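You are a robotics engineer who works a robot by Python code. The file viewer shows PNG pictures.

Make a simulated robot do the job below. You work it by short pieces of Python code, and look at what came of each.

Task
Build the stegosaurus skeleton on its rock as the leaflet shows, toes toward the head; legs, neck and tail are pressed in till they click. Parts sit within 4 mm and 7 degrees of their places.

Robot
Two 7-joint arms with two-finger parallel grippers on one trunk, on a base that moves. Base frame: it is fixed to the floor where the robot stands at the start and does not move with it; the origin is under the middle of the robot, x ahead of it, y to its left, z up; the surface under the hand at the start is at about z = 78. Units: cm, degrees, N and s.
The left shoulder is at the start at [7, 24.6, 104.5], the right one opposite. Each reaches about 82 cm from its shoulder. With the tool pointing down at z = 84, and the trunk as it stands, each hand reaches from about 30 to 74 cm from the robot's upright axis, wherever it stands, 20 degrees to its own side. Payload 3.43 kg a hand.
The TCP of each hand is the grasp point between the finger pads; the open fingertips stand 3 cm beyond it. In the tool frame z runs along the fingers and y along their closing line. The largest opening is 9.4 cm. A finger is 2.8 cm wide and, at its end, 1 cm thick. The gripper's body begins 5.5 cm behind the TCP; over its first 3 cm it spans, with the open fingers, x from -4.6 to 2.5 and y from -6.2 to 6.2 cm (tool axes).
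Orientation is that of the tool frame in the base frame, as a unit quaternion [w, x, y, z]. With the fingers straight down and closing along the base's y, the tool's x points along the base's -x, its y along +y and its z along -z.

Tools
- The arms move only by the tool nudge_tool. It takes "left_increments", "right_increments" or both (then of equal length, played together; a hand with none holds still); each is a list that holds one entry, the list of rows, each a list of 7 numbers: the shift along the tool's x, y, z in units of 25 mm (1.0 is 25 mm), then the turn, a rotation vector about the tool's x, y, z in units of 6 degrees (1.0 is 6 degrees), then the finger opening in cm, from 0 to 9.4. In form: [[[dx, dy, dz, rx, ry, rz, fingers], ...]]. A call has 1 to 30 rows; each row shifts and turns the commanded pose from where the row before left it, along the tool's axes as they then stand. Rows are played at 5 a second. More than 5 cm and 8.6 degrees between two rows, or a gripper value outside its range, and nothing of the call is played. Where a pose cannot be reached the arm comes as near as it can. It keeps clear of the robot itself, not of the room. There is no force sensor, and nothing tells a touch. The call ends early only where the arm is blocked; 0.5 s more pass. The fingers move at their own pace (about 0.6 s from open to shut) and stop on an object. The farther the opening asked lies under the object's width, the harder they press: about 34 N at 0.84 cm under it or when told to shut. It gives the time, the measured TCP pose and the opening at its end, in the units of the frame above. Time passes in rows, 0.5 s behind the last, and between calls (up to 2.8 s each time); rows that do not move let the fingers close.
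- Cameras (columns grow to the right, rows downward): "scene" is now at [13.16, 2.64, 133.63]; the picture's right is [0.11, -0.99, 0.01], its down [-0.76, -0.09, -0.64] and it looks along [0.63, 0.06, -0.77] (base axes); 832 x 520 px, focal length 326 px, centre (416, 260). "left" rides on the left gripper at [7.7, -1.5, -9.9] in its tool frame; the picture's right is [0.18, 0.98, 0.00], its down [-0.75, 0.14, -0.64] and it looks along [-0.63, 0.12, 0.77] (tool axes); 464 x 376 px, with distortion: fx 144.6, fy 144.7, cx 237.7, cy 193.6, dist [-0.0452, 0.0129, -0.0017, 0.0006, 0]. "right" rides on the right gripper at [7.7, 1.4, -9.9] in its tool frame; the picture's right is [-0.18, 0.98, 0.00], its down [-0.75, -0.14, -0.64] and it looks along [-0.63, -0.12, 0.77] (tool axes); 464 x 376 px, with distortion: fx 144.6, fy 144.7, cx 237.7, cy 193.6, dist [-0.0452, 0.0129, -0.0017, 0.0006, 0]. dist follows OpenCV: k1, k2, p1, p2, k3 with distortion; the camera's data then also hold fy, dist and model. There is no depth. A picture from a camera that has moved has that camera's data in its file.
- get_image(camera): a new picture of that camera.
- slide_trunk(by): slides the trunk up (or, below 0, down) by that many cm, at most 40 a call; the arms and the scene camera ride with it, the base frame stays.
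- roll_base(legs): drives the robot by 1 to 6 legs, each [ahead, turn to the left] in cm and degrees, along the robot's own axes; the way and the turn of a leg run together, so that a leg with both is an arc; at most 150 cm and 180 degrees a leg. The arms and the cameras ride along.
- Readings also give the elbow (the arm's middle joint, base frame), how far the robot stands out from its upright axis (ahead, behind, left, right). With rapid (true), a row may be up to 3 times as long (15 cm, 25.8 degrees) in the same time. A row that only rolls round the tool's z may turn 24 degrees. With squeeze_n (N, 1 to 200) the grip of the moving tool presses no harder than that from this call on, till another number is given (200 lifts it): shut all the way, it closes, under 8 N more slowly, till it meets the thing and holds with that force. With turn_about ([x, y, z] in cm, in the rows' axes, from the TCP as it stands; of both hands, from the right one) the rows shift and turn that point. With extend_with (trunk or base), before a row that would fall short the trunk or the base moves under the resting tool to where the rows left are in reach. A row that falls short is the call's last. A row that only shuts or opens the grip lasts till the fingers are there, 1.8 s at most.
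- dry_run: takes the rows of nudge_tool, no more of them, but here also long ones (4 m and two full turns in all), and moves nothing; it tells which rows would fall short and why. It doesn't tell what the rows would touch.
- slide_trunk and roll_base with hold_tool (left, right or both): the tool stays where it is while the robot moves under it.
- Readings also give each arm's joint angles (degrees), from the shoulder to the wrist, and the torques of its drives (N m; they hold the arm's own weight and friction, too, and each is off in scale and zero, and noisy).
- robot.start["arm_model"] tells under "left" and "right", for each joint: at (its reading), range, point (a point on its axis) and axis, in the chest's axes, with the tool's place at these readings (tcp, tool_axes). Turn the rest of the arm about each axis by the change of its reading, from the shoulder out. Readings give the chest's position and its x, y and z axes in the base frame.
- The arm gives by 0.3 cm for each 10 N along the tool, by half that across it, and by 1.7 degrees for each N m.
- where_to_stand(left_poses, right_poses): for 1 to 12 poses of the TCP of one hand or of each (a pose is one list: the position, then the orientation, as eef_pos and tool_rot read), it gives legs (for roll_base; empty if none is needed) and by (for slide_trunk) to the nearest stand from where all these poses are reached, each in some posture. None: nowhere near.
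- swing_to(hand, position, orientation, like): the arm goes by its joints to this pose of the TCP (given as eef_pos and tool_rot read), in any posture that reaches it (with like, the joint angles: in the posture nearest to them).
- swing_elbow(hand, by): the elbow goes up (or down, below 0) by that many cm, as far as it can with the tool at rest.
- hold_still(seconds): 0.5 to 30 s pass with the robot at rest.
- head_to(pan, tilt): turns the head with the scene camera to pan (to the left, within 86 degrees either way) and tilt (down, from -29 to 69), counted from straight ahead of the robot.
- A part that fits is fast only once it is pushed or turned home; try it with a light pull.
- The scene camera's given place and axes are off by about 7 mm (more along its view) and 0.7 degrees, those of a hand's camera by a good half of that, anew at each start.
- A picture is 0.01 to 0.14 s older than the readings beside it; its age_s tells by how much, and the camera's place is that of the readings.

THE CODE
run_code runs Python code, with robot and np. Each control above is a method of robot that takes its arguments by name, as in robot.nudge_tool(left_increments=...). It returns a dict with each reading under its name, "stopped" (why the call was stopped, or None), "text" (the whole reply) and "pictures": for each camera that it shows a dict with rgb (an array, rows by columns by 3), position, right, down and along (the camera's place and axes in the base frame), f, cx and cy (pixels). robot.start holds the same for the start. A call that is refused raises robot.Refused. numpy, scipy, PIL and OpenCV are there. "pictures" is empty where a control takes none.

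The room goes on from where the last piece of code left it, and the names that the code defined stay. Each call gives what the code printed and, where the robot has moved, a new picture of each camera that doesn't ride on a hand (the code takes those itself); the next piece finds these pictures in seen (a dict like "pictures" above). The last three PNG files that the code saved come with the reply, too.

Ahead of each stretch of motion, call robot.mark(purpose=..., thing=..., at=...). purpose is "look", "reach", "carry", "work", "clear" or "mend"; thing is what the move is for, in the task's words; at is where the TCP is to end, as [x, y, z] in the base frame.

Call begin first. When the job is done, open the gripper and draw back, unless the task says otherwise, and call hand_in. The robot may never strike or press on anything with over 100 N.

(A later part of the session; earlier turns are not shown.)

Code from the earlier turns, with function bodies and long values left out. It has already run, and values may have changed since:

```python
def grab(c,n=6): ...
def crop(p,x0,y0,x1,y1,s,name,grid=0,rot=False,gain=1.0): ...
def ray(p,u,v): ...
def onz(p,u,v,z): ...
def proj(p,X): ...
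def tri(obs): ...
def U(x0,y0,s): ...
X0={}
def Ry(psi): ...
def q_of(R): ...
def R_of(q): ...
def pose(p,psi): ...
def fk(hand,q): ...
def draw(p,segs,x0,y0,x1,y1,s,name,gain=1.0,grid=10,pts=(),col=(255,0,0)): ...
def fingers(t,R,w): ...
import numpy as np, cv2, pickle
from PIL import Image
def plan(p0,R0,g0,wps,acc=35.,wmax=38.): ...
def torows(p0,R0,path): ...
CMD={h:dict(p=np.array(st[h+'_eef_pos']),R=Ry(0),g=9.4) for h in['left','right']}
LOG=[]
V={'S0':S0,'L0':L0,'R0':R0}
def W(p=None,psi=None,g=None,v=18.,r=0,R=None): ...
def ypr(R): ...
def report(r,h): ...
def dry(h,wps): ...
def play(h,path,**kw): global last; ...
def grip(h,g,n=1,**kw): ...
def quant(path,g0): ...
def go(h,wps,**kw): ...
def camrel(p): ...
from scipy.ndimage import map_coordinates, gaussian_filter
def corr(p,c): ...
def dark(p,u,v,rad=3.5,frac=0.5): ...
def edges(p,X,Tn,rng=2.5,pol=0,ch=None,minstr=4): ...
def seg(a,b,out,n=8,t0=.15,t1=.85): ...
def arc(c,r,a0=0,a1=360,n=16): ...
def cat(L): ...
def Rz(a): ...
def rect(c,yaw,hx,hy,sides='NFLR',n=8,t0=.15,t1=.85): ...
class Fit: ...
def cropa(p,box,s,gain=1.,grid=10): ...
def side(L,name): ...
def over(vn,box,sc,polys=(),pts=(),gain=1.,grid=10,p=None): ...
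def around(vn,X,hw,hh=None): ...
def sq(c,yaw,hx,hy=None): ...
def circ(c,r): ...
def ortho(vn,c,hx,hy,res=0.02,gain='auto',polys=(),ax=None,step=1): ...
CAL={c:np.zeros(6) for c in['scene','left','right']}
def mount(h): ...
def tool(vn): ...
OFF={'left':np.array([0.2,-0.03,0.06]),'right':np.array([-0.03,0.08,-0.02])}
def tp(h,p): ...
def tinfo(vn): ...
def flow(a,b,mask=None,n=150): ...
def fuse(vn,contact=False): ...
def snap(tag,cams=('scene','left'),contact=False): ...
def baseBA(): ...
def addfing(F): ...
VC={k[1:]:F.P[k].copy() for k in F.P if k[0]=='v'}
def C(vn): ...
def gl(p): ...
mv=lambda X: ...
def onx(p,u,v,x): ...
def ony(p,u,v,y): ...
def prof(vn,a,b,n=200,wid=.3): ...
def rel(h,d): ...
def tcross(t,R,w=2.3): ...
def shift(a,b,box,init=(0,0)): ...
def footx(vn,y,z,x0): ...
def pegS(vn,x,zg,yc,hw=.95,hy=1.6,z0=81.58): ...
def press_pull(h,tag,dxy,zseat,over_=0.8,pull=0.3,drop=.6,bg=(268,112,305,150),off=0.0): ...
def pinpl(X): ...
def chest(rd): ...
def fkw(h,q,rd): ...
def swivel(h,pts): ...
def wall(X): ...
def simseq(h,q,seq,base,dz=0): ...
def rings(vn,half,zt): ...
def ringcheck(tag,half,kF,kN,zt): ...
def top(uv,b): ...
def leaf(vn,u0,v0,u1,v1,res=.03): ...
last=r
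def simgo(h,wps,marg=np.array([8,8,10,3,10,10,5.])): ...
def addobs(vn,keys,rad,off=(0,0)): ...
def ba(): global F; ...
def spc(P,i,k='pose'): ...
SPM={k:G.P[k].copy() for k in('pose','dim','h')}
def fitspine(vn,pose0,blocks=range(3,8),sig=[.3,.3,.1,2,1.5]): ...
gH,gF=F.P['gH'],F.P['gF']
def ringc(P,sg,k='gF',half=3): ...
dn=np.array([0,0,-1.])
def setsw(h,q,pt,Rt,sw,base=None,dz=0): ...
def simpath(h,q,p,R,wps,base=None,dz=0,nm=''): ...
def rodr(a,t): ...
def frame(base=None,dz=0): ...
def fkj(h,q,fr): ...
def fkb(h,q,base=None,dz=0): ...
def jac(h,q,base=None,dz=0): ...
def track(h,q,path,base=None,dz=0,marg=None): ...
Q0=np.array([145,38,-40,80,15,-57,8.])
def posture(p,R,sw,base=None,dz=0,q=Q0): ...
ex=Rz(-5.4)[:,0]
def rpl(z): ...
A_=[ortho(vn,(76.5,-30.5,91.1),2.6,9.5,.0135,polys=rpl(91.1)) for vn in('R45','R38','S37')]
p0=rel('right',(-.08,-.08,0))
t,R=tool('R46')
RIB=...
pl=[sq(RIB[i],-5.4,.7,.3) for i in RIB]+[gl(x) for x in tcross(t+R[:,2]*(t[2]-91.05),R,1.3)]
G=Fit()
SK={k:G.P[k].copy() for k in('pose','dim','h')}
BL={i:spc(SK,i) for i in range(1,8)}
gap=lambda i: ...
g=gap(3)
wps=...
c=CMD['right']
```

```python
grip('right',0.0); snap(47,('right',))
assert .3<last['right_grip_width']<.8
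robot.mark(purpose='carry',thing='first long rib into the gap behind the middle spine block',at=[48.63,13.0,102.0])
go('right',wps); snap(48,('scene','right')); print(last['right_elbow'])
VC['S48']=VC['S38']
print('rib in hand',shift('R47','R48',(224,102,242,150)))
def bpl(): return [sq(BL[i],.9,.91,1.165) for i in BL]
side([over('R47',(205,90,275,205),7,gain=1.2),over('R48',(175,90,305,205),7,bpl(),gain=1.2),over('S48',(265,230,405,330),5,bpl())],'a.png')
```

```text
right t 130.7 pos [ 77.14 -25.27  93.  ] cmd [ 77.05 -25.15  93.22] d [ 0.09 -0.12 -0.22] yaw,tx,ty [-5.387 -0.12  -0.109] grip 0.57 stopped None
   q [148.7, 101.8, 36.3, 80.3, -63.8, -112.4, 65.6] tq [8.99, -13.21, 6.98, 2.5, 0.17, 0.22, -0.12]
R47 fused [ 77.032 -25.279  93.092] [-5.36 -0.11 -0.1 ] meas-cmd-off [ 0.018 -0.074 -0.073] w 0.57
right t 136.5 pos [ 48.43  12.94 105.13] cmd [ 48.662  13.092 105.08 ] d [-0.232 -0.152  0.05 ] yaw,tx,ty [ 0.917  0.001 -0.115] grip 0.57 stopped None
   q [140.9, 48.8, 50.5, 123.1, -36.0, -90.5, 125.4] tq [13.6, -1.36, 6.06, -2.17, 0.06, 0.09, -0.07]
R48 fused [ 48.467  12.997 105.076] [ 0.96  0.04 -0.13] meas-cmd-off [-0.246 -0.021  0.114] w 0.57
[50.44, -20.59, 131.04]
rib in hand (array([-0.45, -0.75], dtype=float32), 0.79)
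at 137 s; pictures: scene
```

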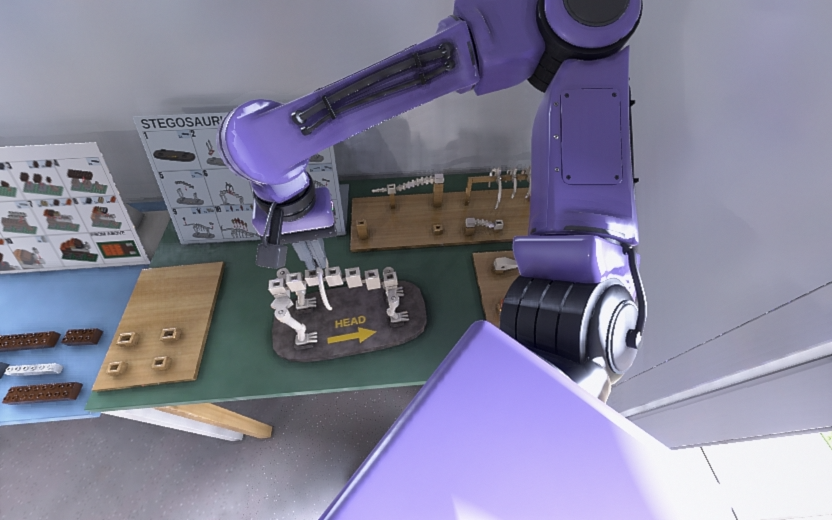

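View /workdir/runs/start0/a.png

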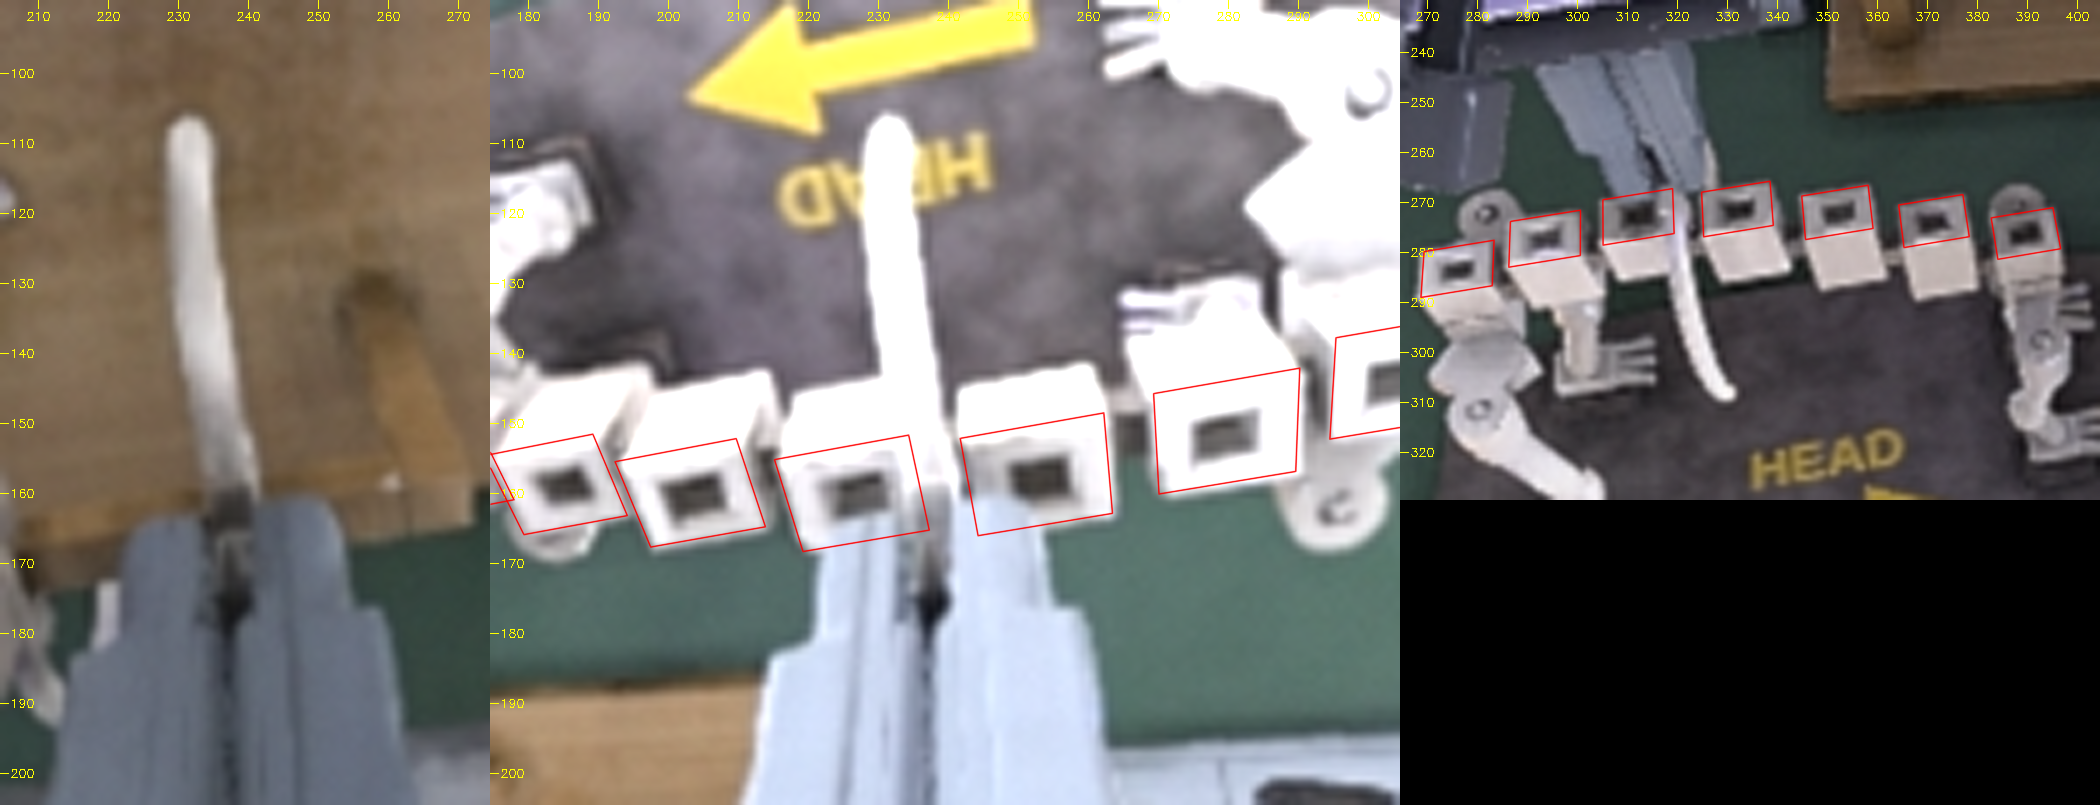

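```python
def handcal(vn,blocks,ed={},extra=None,show=True):
    VC.pop(vn,None); G=Fit(); G.par('v'+vn,np.zeros(6),[.1]*3+[.12]*3); p=C(vn)
    for i in blocks:
        X=BL[i]-[0,0,.13]; u=proj(p,X)[0]; rad=np.linalg.norm(proj(p,X+[0,.62,0])[0]-u); rad=max(rad,np.linalg.norm(proj(p,X+[.55,0,0])[0]-u))
        G.pt(vn,lambda P,X=X:X,*dark(V[vn],*u,rad*1.25),.4)
    for i,sd in ed.items(): G.ed(vn,lambda P,i=i,sd=sd:rect(BL[i],.9,.914,1.167,sd,4,.2,.8),rng=1.5,name='b%d'%i,pol=-1)
    if extra: extra(G)
    G.solve((1,.7))
    if show: G.show(thr=.7)
    VC[vn]=G.P['v'+vn].copy(); q=dict(corr(V[vn],VC[vn])); t,R=tool(q); print('hand in skeleton frame',t,ypr(R).round(2),'shift',t-tool(vn)[0]); return t,R,G
def intool(vn,u,v,z=None,x=None,y=None):
    p=corr(V[vn],CAL[V[vn]['cam']]); t,R=tool(vn); o,d=ray(p,u,v); o=R.T@(o-t); d=R.T@d
    k,val=(2,z) if z is not None else (0,x) if x is not None else (1,y); return o+d*(val-o[k])/d[k]
def ridge(vn,v,u0,hw=7):
    g=V[vn]['rgb'].astype(float).min(2); us=np.arange(u0-hw,u0+hw,.05); a=map_coordinates(g,[us*0+v,us],order=3); h=(np.percentile(a,92)+np.percentile(a,15))/2; i=np.where(a>h)[0]; return (us[i[0]]+us[i[-1]])/2,us[i[-1]]-us[i[0]]
t,R,G=handcal('R48',[2,3,4,5,6],{2:'F',5:'F',1:''} if False else {2:'F',5:'F'})
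for vn in('R46','R47','R48'):
    for v,x in((112,4.6),(125,3.7),(138,2.6)):
        u,w=ridge(vn,v,231.5+(v-110)*.1); print(vn,v,round(u,2),round(w,1),intool(vn,u,v,x=x).round(2),end=' | ')
    print()
print('tab',intool('R46',238.2,173.7,z=2.05),intool('R47',237.5,173.3,z=2.05),intool('R48',237.5,173.0,z=2.05))
X,g_=prof('R46',(75.8,-26,88.5),(78.3,-26,88.5),wid=.2)
side([ortho('R46',(77,-26.5,88.5),1.6,4,.008,polys=[sq((77.05,-25.15,88.5),-5.4,.5,4)])],'a.png')
```

```text
vR48 [-0.047 -0.056 -0.09   0.027 -0.024 -0.036] +- [0.04 0.04 0.07 0.11 0.11 0.1 ]
cost 2.8
hand in skeleton frame [ 48.355  12.963 105.106] [ 0.97  0.01 -0.1 ] shift [-0.112 -0.034  0.029]
R46 112 231.55 6.1 [4.6  0.03 8.46] | R46 125 232.13 6.6 [ 3.7  -0.04  6.75] | R46 138 233.9 7.1 [ 2.6  -0.06  5.99] | 
R47 112 231.75 6.2 [4.6  0.06 8.43] | R47 125 232.48 6.1 [ 3.7  -0.    6.72] | R47 138 234.0 7.0 [ 2.6  -0.05  5.98] | 
R48 112 231.6 7.3 [4.6  0.04 8.45] | R48 125 231.98 7.4 [ 3.7  -0.06  6.76] | R48 138 233.65 7.8 [ 2.6  -0.09  6.  ] | 
tab [0.67  0.026 2.05 ] [ 0.724 -0.029  2.05 ] [ 0.755 -0.023  2.05 ]
at 137 s; pictures: a.png
```

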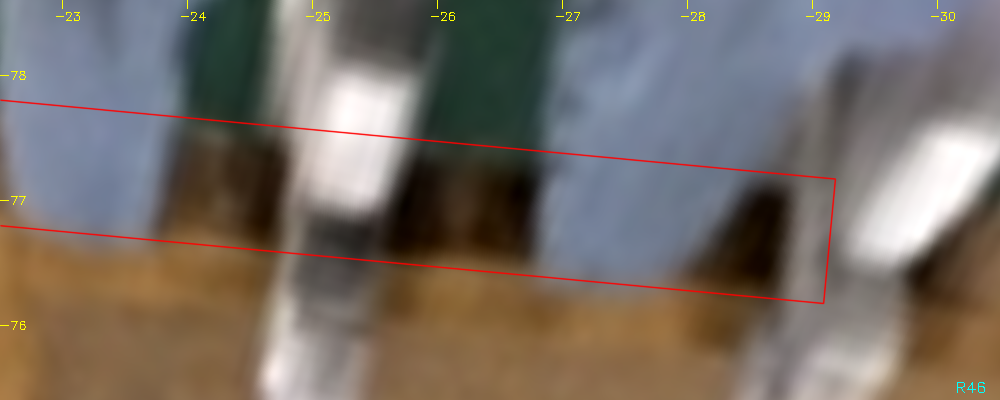

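```python
p0=rel('right',(.29,.08,0))
go('right',[W(p0+[0,0,-.4],v=2,r=.25),W(p0+[0,0,-3.08],v=1.8)])
snap(49,('scene','right'),contact=True); VC['S49']=VC['S38']
t,R,G=handcal('R49',[2,5,6],{2:'F',5:'F'},show=False)
for vn in('R48','R49'):
    for v,x in((112,4.6),(125,3.7),(138,2.6)):
        u,w=ridge(vn,v,231.5+(v-110)*.1); print(vn,v,round(u,2),round(w,1),end=' | ')
side([over('R49',(175,90,305,205),7,bpl(),gain=1.),over('S49',(285,245,375,325),9)],'b.png')
```

```text
right t 138.7 pos [ 48.6   13.04 102.15] cmd [ 48.952  13.172 102.   ] d [-0.352 -0.132  0.15 ] yaw,tx,ty [ 0.917 -0.113 -0.23 ] grip 0.57 stopped None
   q [137.8, 48.2, 48.5, 123.8, -41.5, -85.8, 124.5] tq [12.24, -2.25, 4.82, -1.48, 0.02, 0.48, -0.1]
R49 fused [ 48.55   13.058 102.09 ] [ 0.94 -0.04 -0.2 ] meas-cmd-off [-0.371 -0.033  0.17 ] w 0.57
hand in skeleton frame [ 48.538  13.041 102.178] [ 0.97 -0.07 -0.21] shift [-0.013 -0.017  0.087]
R48 112 231.6 7.3 | R48 125 231.98 7.4 | R48 138 233.65 7.8 | R49 112 231.65 7.2 | R49 125 232.0 7.2 | R49 138 233.68 7.5 |
at 139 s; pictures: scene, b.png
```

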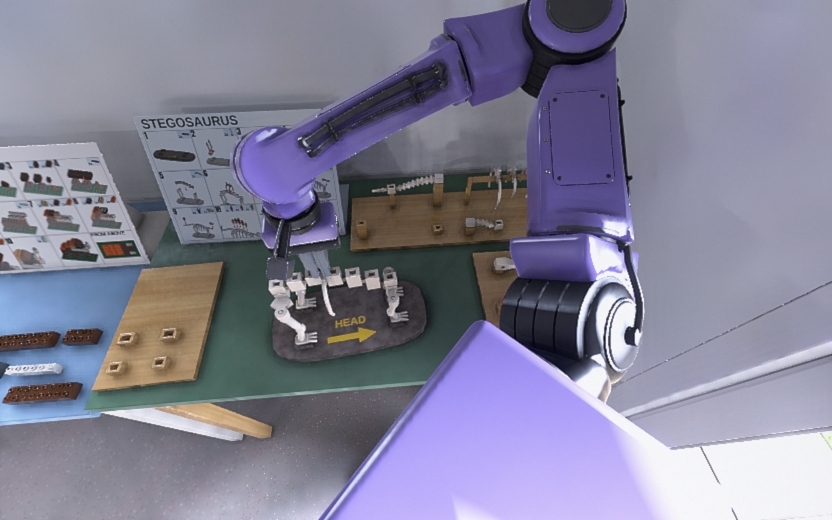

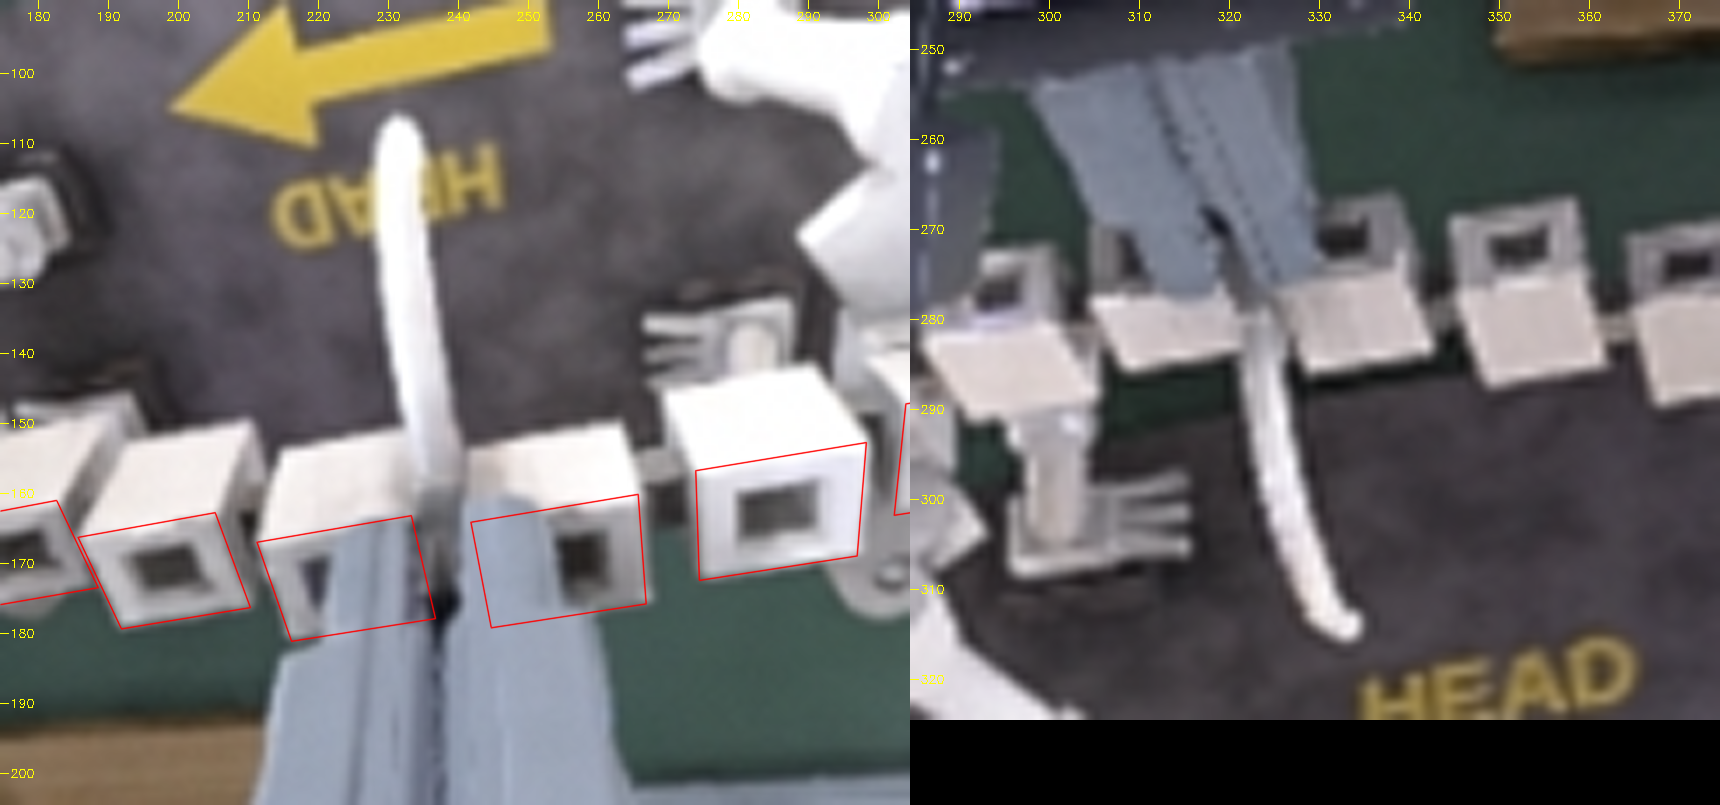

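```python
robot.mark(purpose='clear',thing='first long rib',at=[48.6,13.0,110.1])
c=CMD['right']; play('right',[(rel('right',(-.08,0,.1)),c['R'],2.6)]*2)
snap(50,('right',))
r=robot.slide_trunk(by=8); last=r; print(r['stopped'],r['right_eef_pos'],r['chest position'],r['trunk travel left (down, up)'])
CMD['right']['p']=CMD['right']['p']+[0,0,8]; CMD['left']['p']=CMD['left']['p']+[0,0,8]
snap(51,('scene','right'))
def swingsim(p,R,sw,q0=Q0):
    qa=np.array(last['right_joint angles']); qb=posture(p,R,sw,q=q0); print('from',qa,'to',qb.round(0))
    for s_ in np.linspace(0,1,9):
        pp,RR,pts=fkb('right',qa+(qb-qa)*s_); print('  ',pp.round(1),ypr(RR).round(0),'elbow',pts[3].round(0),'wall %.1f %.1f'%(wall(pts[3:6]).min(),wall(pp)[0]))
    return qb
qb=swingsim((76.68,-29.0,97.5),Ry(-5.4),0)
side([over('R50',(175,90,305,205),6,bpl(),gain=1.),over('R51',(175,70,305,185),6,bpl(),gain=1.)],'a.png')
```

```text
right t 140.1 pos [ 48.76  12.97 102.  ] cmd [ 48.872  13.172 102.1  ] d [-0.112 -0.202 -0.1  ] yaw,tx,ty [0.917 0.228 0.116] grip 2.58 stopped None
   q [137.7, 48.6, 48.3, 123.7, -41.3, -85.8, 124.0] tq [13.97, -1.34, 5.84, -2.1, 0.01, 0.1, -0.12]
R50 fused [ 48.761  13.036 102.032] [0.96 0.14 0.18] meas-cmd-off [-0.121 -0.084  0.017] w 2.58
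None [48.68, 13.07, 110.05] [5.74, 0.68, 124.09] [-82.2, 1.8]
R51 fused [ 48.683  13.076 110.037] [0.99 0.1  0.2 ] meas-cmd-off [-0.238 -0.023  0.025] w 2.58
from [137.5  48.9  48.7 123.8 -41.2 -86.2 124.4] to [141.  44. -40.  77.  14. -54.   3.]
   [ 48.8  12.9 109.9] [1. 0. 0.] elbow [ 52. -19. 138.] wall 25.0 56.9
   [ 51.2  10.7 106.2] [ 1. -3. 10.] elbow [ 52. -19. 137.] wall 25.0 54.9
   [ 54.    7.9 102.8] [-0. -3. 17.] elbow [ 52. -19. 137.] wall 24.9 52.4
   [57.4  4.4 99.8] [-2. -1. 22.] elbow [ 52. -20. 137.] wall 24.7 49.2
   [61.2 -0.1 97.3] [-4.  2. 23.] elbow [ 52. -20. 137.] wall 24.5 45.1
   [65.3 -5.7 95.5] [-5.  5. 21.] elbow [ 52. -20. 137.] wall 24.2 39.8
   [ 69.4 -12.5  94.7] [-7.  6. 16.] elbow [ 52. -21. 137.] wall 23.8 33.4
   [ 73.3 -20.4  95.2] [-7.  5.  8.] elbow [ 52. -21. 137.] wall 23.4 25.9
   [ 76.7 -29.   97.5] [-5. -0. -0.] elbow [ 52. -21. 137.] wall 17.7 17.6
at 142 s; pictures: scene, a.png
```

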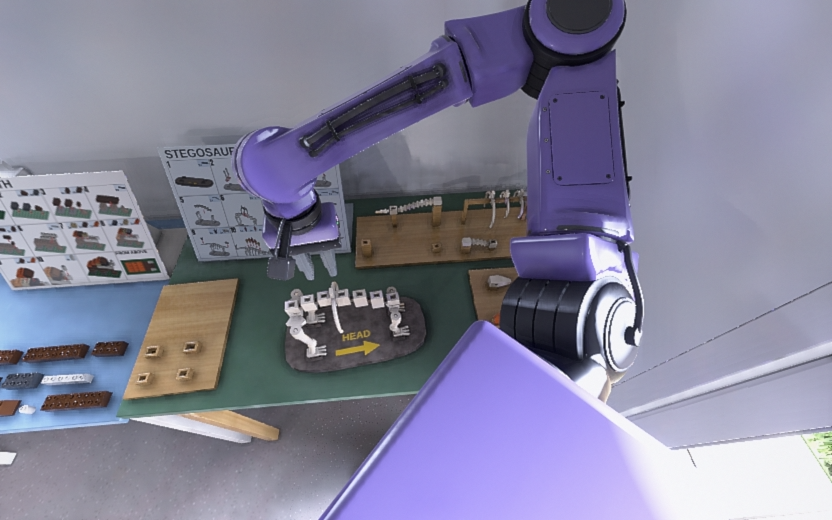

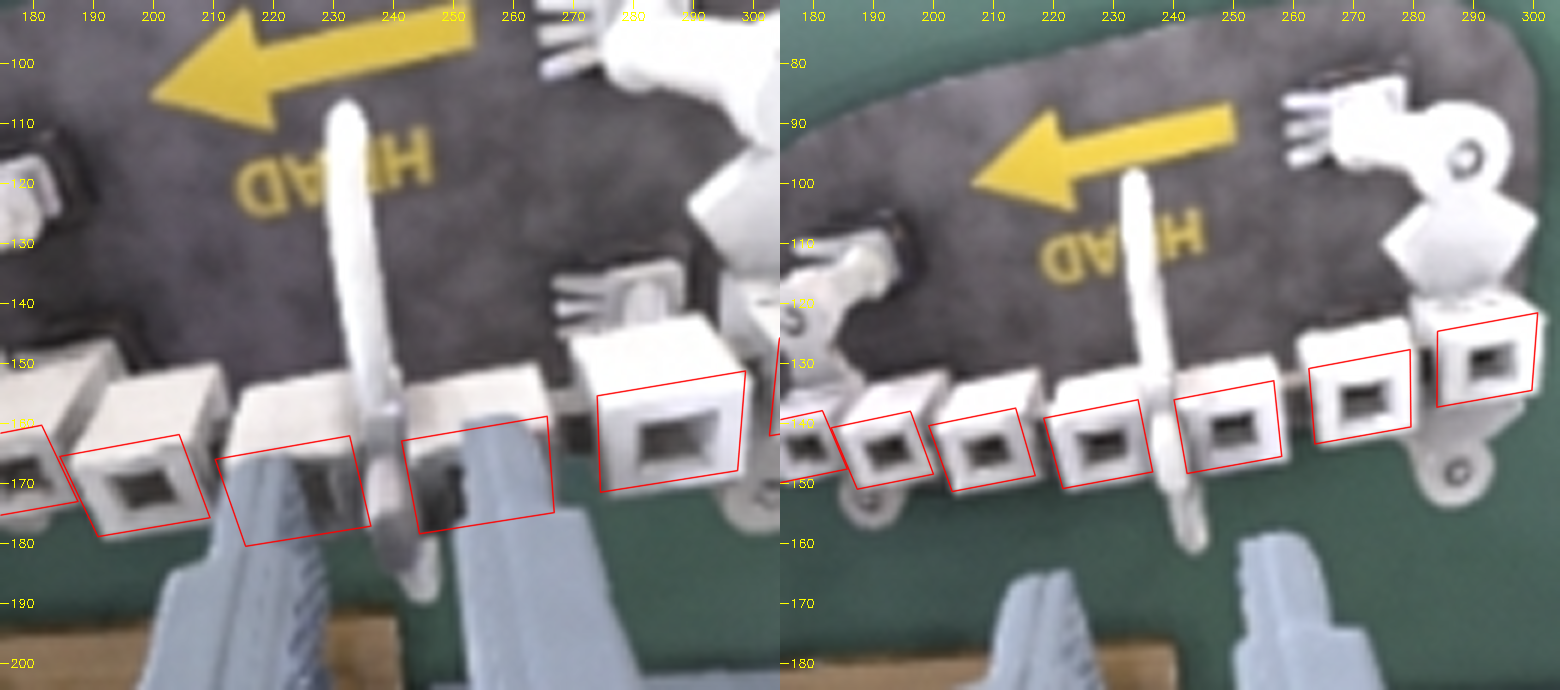

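```python
def swing(p,R,qb):
    global last
    r=robot.swing_to(hand='right',position=[float(x) for x in p],orientation=q_of(R),like=[float(x) for x in qb]); last=r
    CMD['right']['p']=np.array(p,float); CMD['right']['R']=R; report(r,'right'); print('   elbow',r['right_elbow'])
    LOG.append(dict(h='right',cmd=(np.array(p,float),R,CMD['right']['g']),rd={a:b for a,b in r.items() if a not in('pictures','text')}))
    if r['stopped']: print(r['text'])
robot.mark(purpose='reach',thing='second long rib',at=[76.68,-29.0,93])
pt=(76.68,-29.0,98.5); qb=posture(pt,Ry(-5.4),0)
OFF['right']=np.zeros(3)
swing(pt,Ry(-5.4),qb); snap(52,('scene','right'))
side([ortho('R52',(76.5,-32.5,91.05),2.6,7,.0115,polys=[sq(RIB[i],-5.4,.7,.3) for i in(2,3,4)])],'a.png')
```

```text
right t 145.2 pos [ 76.67 -28.95  98.53] cmd [ 76.68 -29.    98.5 ] d [-0.01  0.05  0.03] yaw,tx,ty [-5.502  0.     0.   ] grip 2.58 stopped None
   q [142.2, 43.8, -41.2, 77.5, 14.3, -54.8, 3.3] tq [12.96, -11.7, -0.84, -4.54, -0.01, 0.17, -0.14]
   elbow [50.54, -21.96, 138.1]
R52 fused [ 76.614 -29.002  98.512] [-5.58 -0.07  0.08] meas-cmd-off [-0.099 -0.003  0.017] w 2.58
at 145 s; pictures: scene, a.png
```

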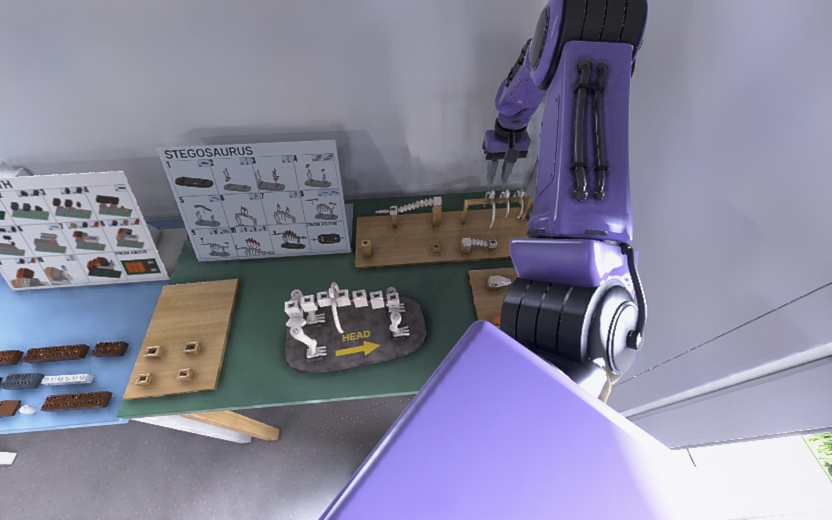

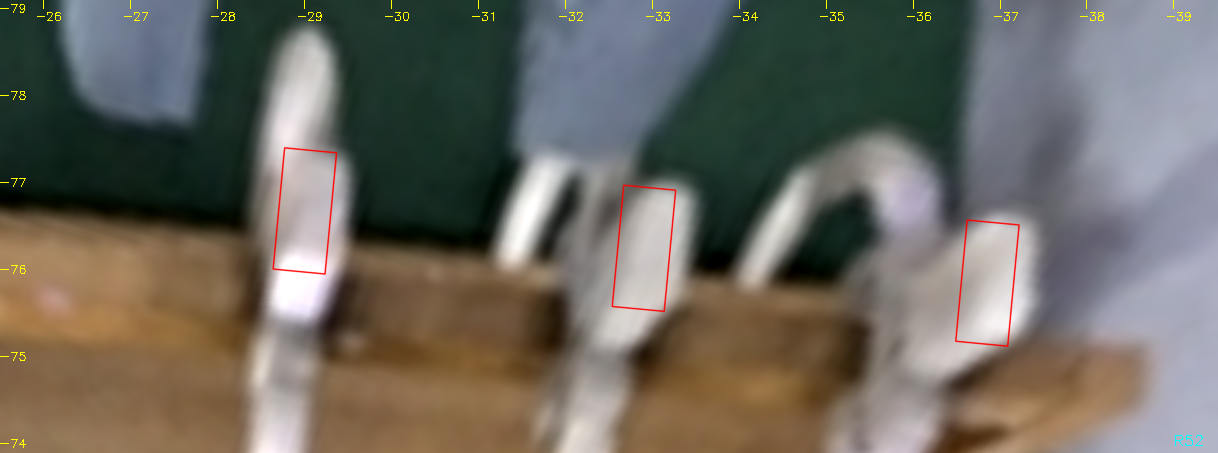

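```python
print('finger step',intool('R46',273,174.5,x=1.35),intool('R46',266,174.5,x=1.35),intool('R46',262,159,x=1.35),'upper',intool('R45',285,217,x=1.35))
p0=rel('right',(.1,-.11,0))
go('right',[W(p0+[0,0,-3],v=8,r=1),W((p0[0],p0[1],93.3),v=4)])
snap(53,('right',)); t,R=tool('R53')
pl=[sq(RIB[i],-5.4,.7,.3) for i in(2,3,4)]+[gl(x) for x in tcross(t+R[:,2]*(t[2]-91.05),R,1.3)]
grip('right',0.0); snap(54,('right',))
side([over('R53',(170,90,280,205),6,pl,gain=1.2),over('R54',(205,90,275,205),6,gain=1.2)],'a.png')
def ribpath(g,zh,ztop=111.6):
    return [W(rel('right',(0,0,2)),v=6),W(rel('right',(0,0,12.5)),v=14,r=6),W((72,2,ztop),v=20,r=12),W((g[0]+.25,g[1]+.08,ztop),1.0,v=16,r=2.3),W((g[0]+.25,g[1]+.08,zh),v=7)]
g=gap(4); wps=ribpath(g,104.4)
c=CMD['right']; simpath('right',last['right_joint angles'],c['p'],c['R'],wps); dry('right',wps)
```

```text
finger step [1.35  2.838 0.06 ] [1.35  2.33  0.207] [1.35  2.35  2.779] upper [ 1.35   2.722 -4.11 ]
right t 146.8 pos [ 76.89 -29.15  93.26] cmd [ 76.78 -29.11  93.3 ] d [ 0.11 -0.04 -0.04] yaw,tx,ty [-5.731 -0.109  0.12 ] grip 2.58 stopped None
   q [133.7, 48.4, -35.2, 74.1, 13.1, -50.1, 1.7] tq [12.67, -9.69, -0.44, -4.38, -0.02, 0.14, -0.15]
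R53 fused [ 76.785 -29.172  93.235] [-5.67 -0.11  0.14] meas-cmd-off [ 0.007 -0.094 -0.098] w 2.58
right t 147.4 pos [ 76.9  -29.14  93.28] cmd [ 76.78 -29.11  93.3 ] d [ 0.12 -0.03 -0.02] yaw,tx,ty [-5.731 -0.109  0.12 ] grip 0.6 stopped None
   q [133.6, 48.4, -35.2, 74.0, 13.1, -50.2, 1.8] tq [12.18, -9.76, -0.33, -4.69, 0.05, 0.16, -0.1]
R54 fused [ 76.791 -29.164  93.249] [-5.67 -0.13  0.17] meas-cmd-off [ 0.017 -0.082 -0.076] w 0.6
         n27 q [163. -15.   3. 130.  34. -39.  36.] j1max 173 j2min -15 |j6|min 39 j7max 42 j4max 130 elb [ 31.  -1. 150.] sw -13 d 53.1 wall 20.7
27 rows: every row is in reach
at 147 s; pictures: scene, a.png
```

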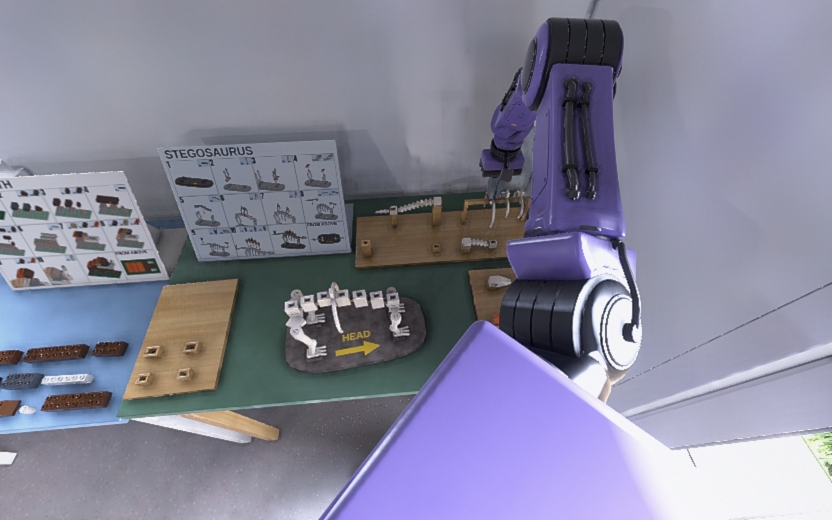

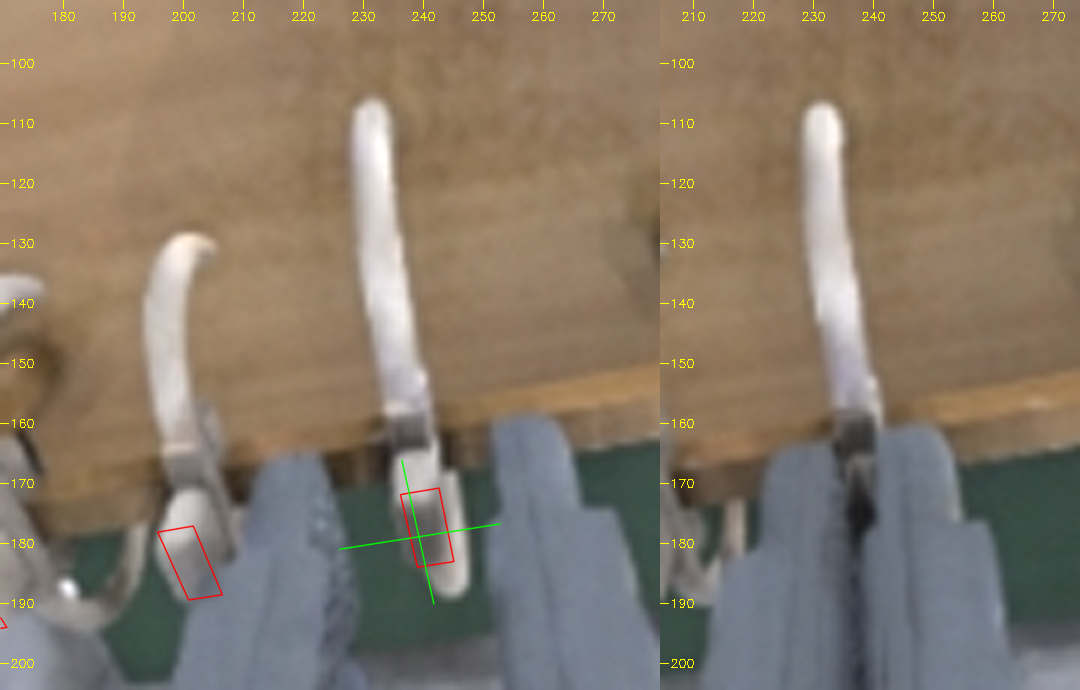

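```python
def ribpath(g,zh,ztop=111.6,dx=.1,dy=.03):
    return [W(rel('right',(0,0,2)),v=6),W(rel('right',(0,0,12.5)),v=14,r=6),W((72,0,ztop),v=20,r=12),W((g[0]+dx,g[1]+dy,ztop),1.0,v=16,r=2.3),W((g[0]+dx,g[1]+dy,zh),v=7)]
robot.mark(purpose='carry',thing='second long rib into the gap in front of the middle spine block',at=[48.68,9.82,101.4])
go('right',ribpath(g,104.6)); snap(55,('scene','right')); print(last['right_elbow'])
t,R,G=handcal('R55',[2,3,4,5,6,7],{5:'',6:'F',2:'F'} if False else {2:'F',3:'F'})
def ribinfo(vn,pts=((112,4.6),(125,3.7),(138,2.6))):
    for v,x in pts:
        u,w=ridge(vn,v,231.5+(v-110)*.1); print(vn,v,round(u,2),round(w,1),intool(vn,u,v,x=x).round(2),end=' | ')
    g_=V[vn]['rgb'].astype(float).min(2); u,_=ridge(vn,pts[0][0],231.5+(pts[0][0]-110)*.1); vs=np.arange(pts[0][0]-12,pts[0][0],.05); a=map_coordinates(g_,[vs,u+(vs-pts[0][0])*.03],order=3); h=(a[-1]+np.percentile(a,20))/2; print('end v',vs[np.where(a<h)[0][-1]].round(2))
for vn in('R47','R48','R54','R55'): ribinfo(vn)
side([over('R55',(175,90,305,205),7,bpl(),gain=1.),over('R48',(215,140,265,205),9,gain=.9),over('R55',(215,140,265,205),9,gain=.9)],'b.png')
```

```text
right t 154.5 pos [ 48.85   9.84 104.69] cmd [ 48.779   9.846 104.6  ] d [ 0.071 -0.006  0.09 ] yaw,tx,ty [ 0.917 -0.113 -0.23 ] grip 0.6 stopped None
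   q [161.3, 0.6, 7.5, 129.8, 3.3, -36.4, 60.5] tq [12.54, 2.24, -0.35, -3.7, 0.05, 0.04, -0.12]
R55 fused [ 48.806   9.818 104.625] [ 0.92 -0.1  -0.17] meas-cmd-off [ 0.041 -0.042  0.038] w 0.6
[35.53, -6.61, 150.88]
vR55 [-0.108 -0.09  -0.035  0.026 -0.045 -0.045] +- [0.04 0.04 0.06 0.11 0.11 0.1 ]
cost 2.6
hand in skeleton frame [ 48.692   9.718 104.59 ] [ 0.92 -0.16 -0.13] shift [-0.114 -0.1   -0.035]
R47 112 231.75 6.2 [4.6  0.06 8.43] | R47 125 232.48 6.1 [ 3.7  -0.    6.72] | R47 138 234.0 7.0 [ 2.6  -0.05  5.98] | end v 106.4
R48 112 231.6 7.3 [4.6  0.04 8.45] | R48 125 231.98 7.4 [ 3.7  -0.06  6.76] | R48 138 233.65 7.8 [ 2.6  -0.09  6.  ] | end v 105.95
R54 112 231.8 6.1 [4.6  0.06 8.43] | R54 125 232.13 6.4 [ 3.7  -0.04  6.75] | R54 138 233.93 7.3 [ 2.6  -0.06  5.99] | end v 106.75
R55 112 231.68 7.1 [4.6  0.05 8.44] | R55 125 232.15 6.9 [ 3.7  -0.04  6.74] | R55 138 233.68 7.3 [ 2.6  -0.09  6.  ] | end v 106.6
at 154 s; pictures: scene, b.png
```

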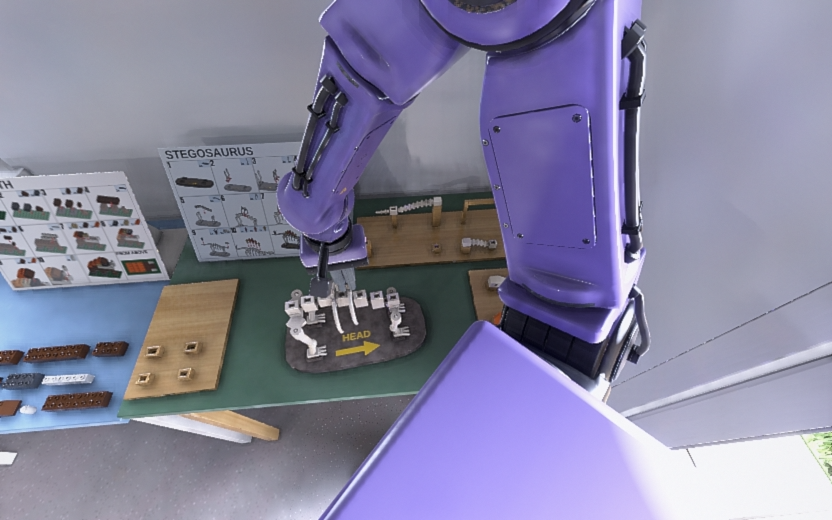

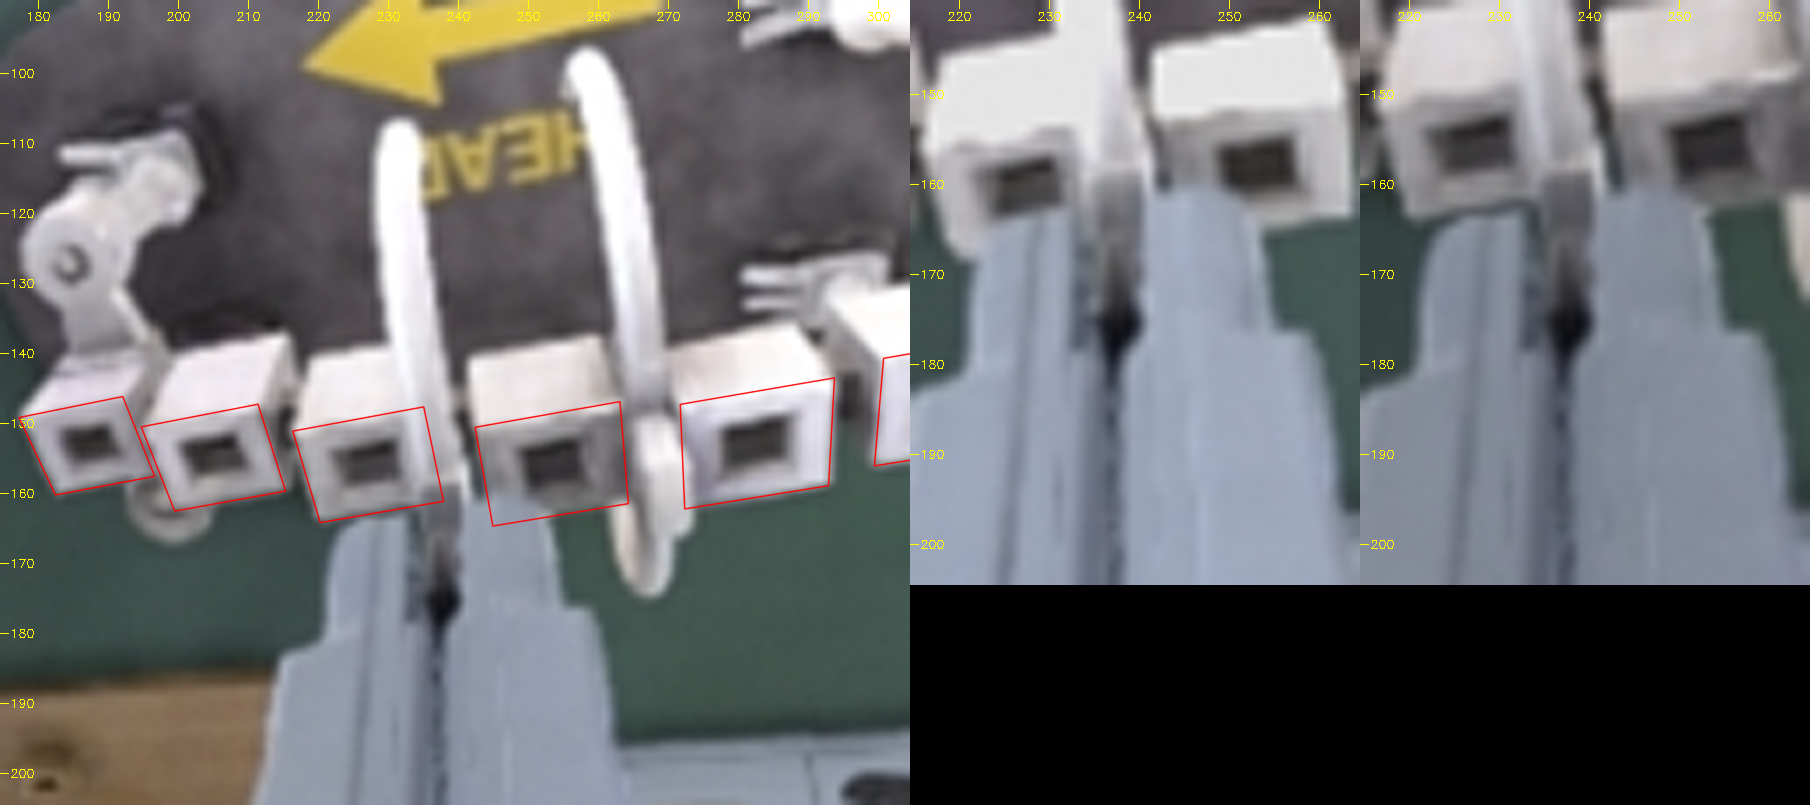

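```python
p0=rel('right',(-.11,.13,0))
go('right',[W(p0+[0,0,-.4],v=2,r=.25),W(p0+[0,0,101.36-104.59],v=2)])
snap(56,('right',),contact=True)
t,R,G=handcal('R56',[2,3,6,7],{2:'F',3:'F'},show=False); ribinfo('R56')
side([over('R56',(175,90,305,205),6,bpl(),gain=1.)],'a.png')
```

```text
right t 156.7 pos [ 48.67   9.9  101.38] cmd [ 48.669   9.976 101.37 ] d [ 0.001 -0.076  0.01 ] yaw,tx,ty [ 1.032 -0.113 -0.23 ] grip 0.6 stopped None
   q [155.4, -0.8, 7.4, 129.3, 1.8, -29.9, 58.9] tq [13.34, 1.49, -0.37, -2.49, 0.03, 0.17, -0.12]
R56 fused [ 48.607   9.907 101.353] [ 0.95 -0.09 -0.1 ] meas-cmd-off [-0.062 -0.069 -0.017] w 0.6
hand in skeleton frame [ 48.565   9.828 101.425] [ 0.95 -0.16 -0.11] shift [-0.043 -0.08   0.072]
R56 112 231.75 7.1 [4.6  0.06 8.43] | R56 125 232.1 6.9 [ 3.7  -0.04  6.75] | R56 138 233.55 6.8 [ 2.6  -0.1   6.01] | end v 106.65
at 157 s; pictures: scene, a.png
```

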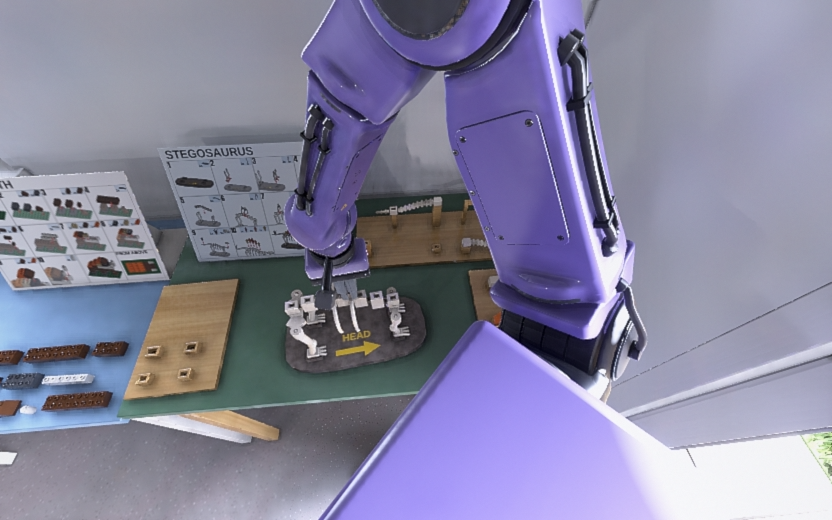

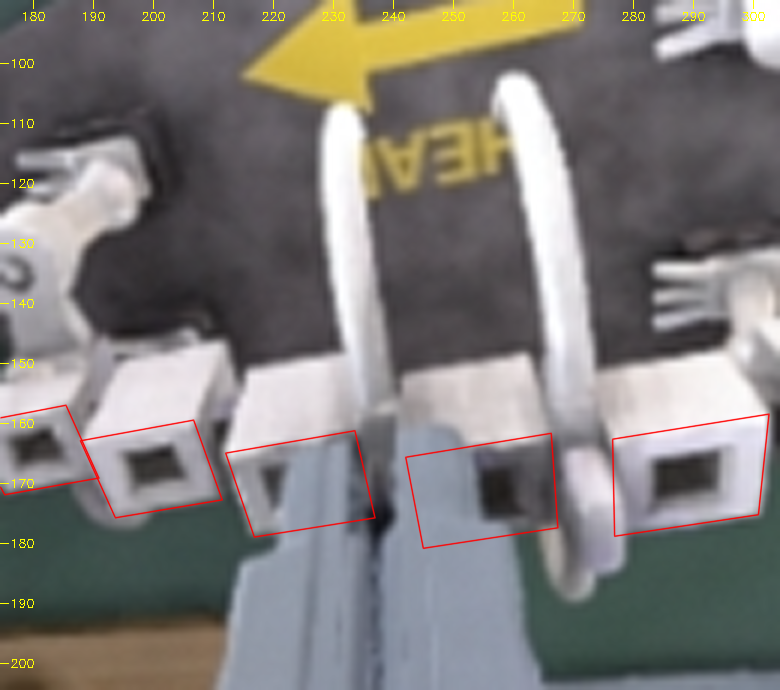

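```python
def release(g,up,n=2,v=10,lift=0.):
    c=CMD['right']; p0=rel('right',(0,0,lift))
    path=[(p0,c['R'],g)]*n+plan(p0,c['R'],g,[W(p0+[0,0,up],v=v)]); return play('right',path)
robot.mark(purpose='clear',thing='second long rib',at=[48.6,9.9,107])
release(2.6,5.5,3); snap(57,('right',)); t,R,G=handcal('R57',[2,3,4,5,6,7],{2:'F'},show=False)
pt=(76.3,-32.98,98.5); qb=swingsim(pt,Ry(-5.4),0)
def tabpl(i): return sq(gap(i)+[0,0,2.65],.9,.7,.3)
side([over('R57',(175,80,305,195),6,bpl()+[gl(tabpl(3)),gl(tabpl(4))],gain=1.)],'a.png')
```

```text
right t 159.0 pos [ 48.62   9.98 106.95] cmd [ 48.669   9.976 106.87 ] d [-0.049  0.004  0.08 ] yaw,tx,ty [ 1.032 -0.227 -0.231] grip 2.61 stopped None
   q [165.4, 0.8, 8.1, 129.6, 5.6, -41.5, 61.5] tq [12.39, 2.43, -0.51, -4.03, 0.1, 0.0, -0.09]
R57 fused [ 48.648   9.995 106.925] [ 0.97 -0.21 -0.12] meas-cmd-off [-0.032  0.028  0.083] w 2.61
hand in skeleton frame [ 48.575   9.915 106.945] [ 0.97 -0.27 -0.1 ] shift [-0.073 -0.08   0.019]
from [165.4   0.8   8.1 129.6   5.6 -41.5  61.5] to [144.  47. -45.  74.  15. -57.  -1.]
   [ 48.8   9.9 106.8] [ 1. -0. -0.] elbow [ 35.  -7. 151.] wall 35.6 53.9
   [ 54.2   9.9 107.9] [0. 5. 1.] elbow [ 38.  -9. 151.] wall 34.2 54.4
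   [ 59.9   8.1 108.3] [-1.  8.  1.] elbow [ 41. -11. 150.] wall 32.7 53.1
   [ 65.4   4.4 107.9] [-2. 10.  0.] elbow [ 43. -13. 148.] wall 31.0 50.0
   [ 70.3  -0.9 106.7] [-4. 11. -1.] elbow [ 46. -15. 146.] wall 29.2 45.1
   [ 74.   -7.7 104.9] [-5. 10. -2.] elbow [ 48. -17. 144.] wall 27.3 38.7
   [ 76.4 -15.5 102.7] [-6.  8. -2.] elbow [ 49. -19. 142.] wall 25.3 31.1
   [ 77.1 -24.1 100.5] [-6.  4. -1.] elbow [ 50. -21. 140.] wall 21.1 22.6
   [ 76.3 -33.   98.5] [-5. -0. -0.] elbow [ 51. -23. 137.] wall 13.6 13.6
at 159 s; pictures: scene, a.png
```

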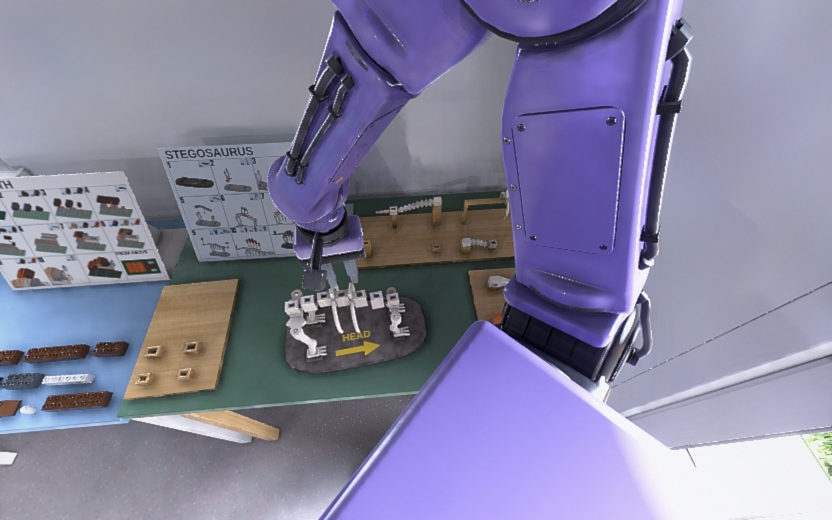

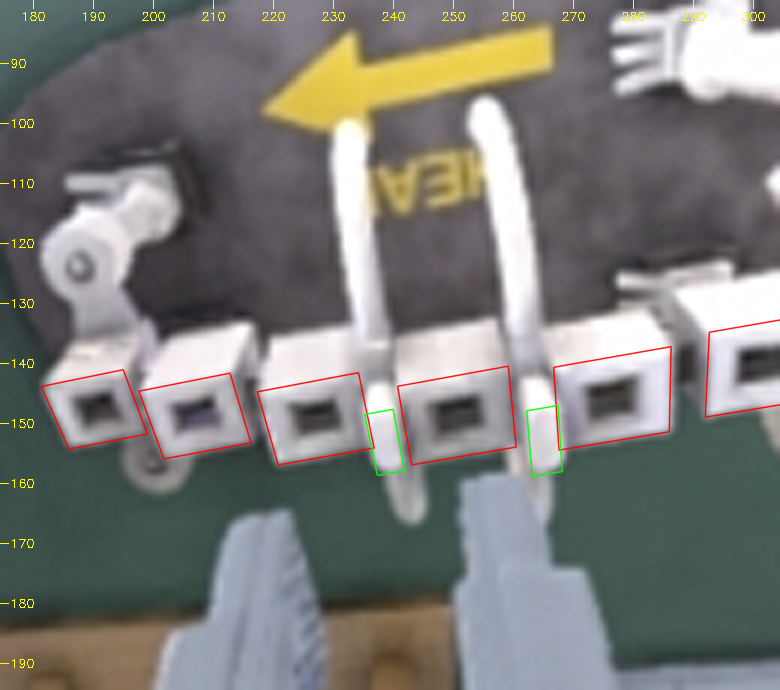

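```python
robot.mark(purpose='reach',thing='first short rib',at=[76.3,-32.98,93.2])
pt=(76.3,-32.98,97.5); qb=posture(pt,Ry(-5.4),5)
swing(pt,Ry(-5.4),qb); snap(58,('right',))
RIB[3]=np.array([76.3,-33.0,91.05]); RIB[4]=np.array([75.9,-36.93,91.05])
side([ortho('R58',(76.2,-34.5,91.05),2.6,5,.0115,polys=[sq(RIB[i],-5.4,.7,.3) for i in(3,4)])],'a.png')
```

```text
right t 161.2 pos [ 76.42 -33.    97.51] cmd [ 76.3  -32.98  97.5 ] d [ 0.12 -0.02  0.01] yaw,tx,ty [-5.616  0.114 -0.006] grip 2.61 stopped None
   q [145.6, 50.9, -42.3, 73.3, 8.5, -56.5, 2.9] tq [10.77, -12.99, -0.03, -4.59, -0.04, 0.14, -0.12]
   elbow [50.34, -25.57, 136.52]
R58 fused [ 76.321 -33.02   97.459] [-5.59  0.06  0.09] meas-cmd-off [ 0.031 -0.06  -0.062] w 2.61
at 161 s; pictures: scene, a.png
```

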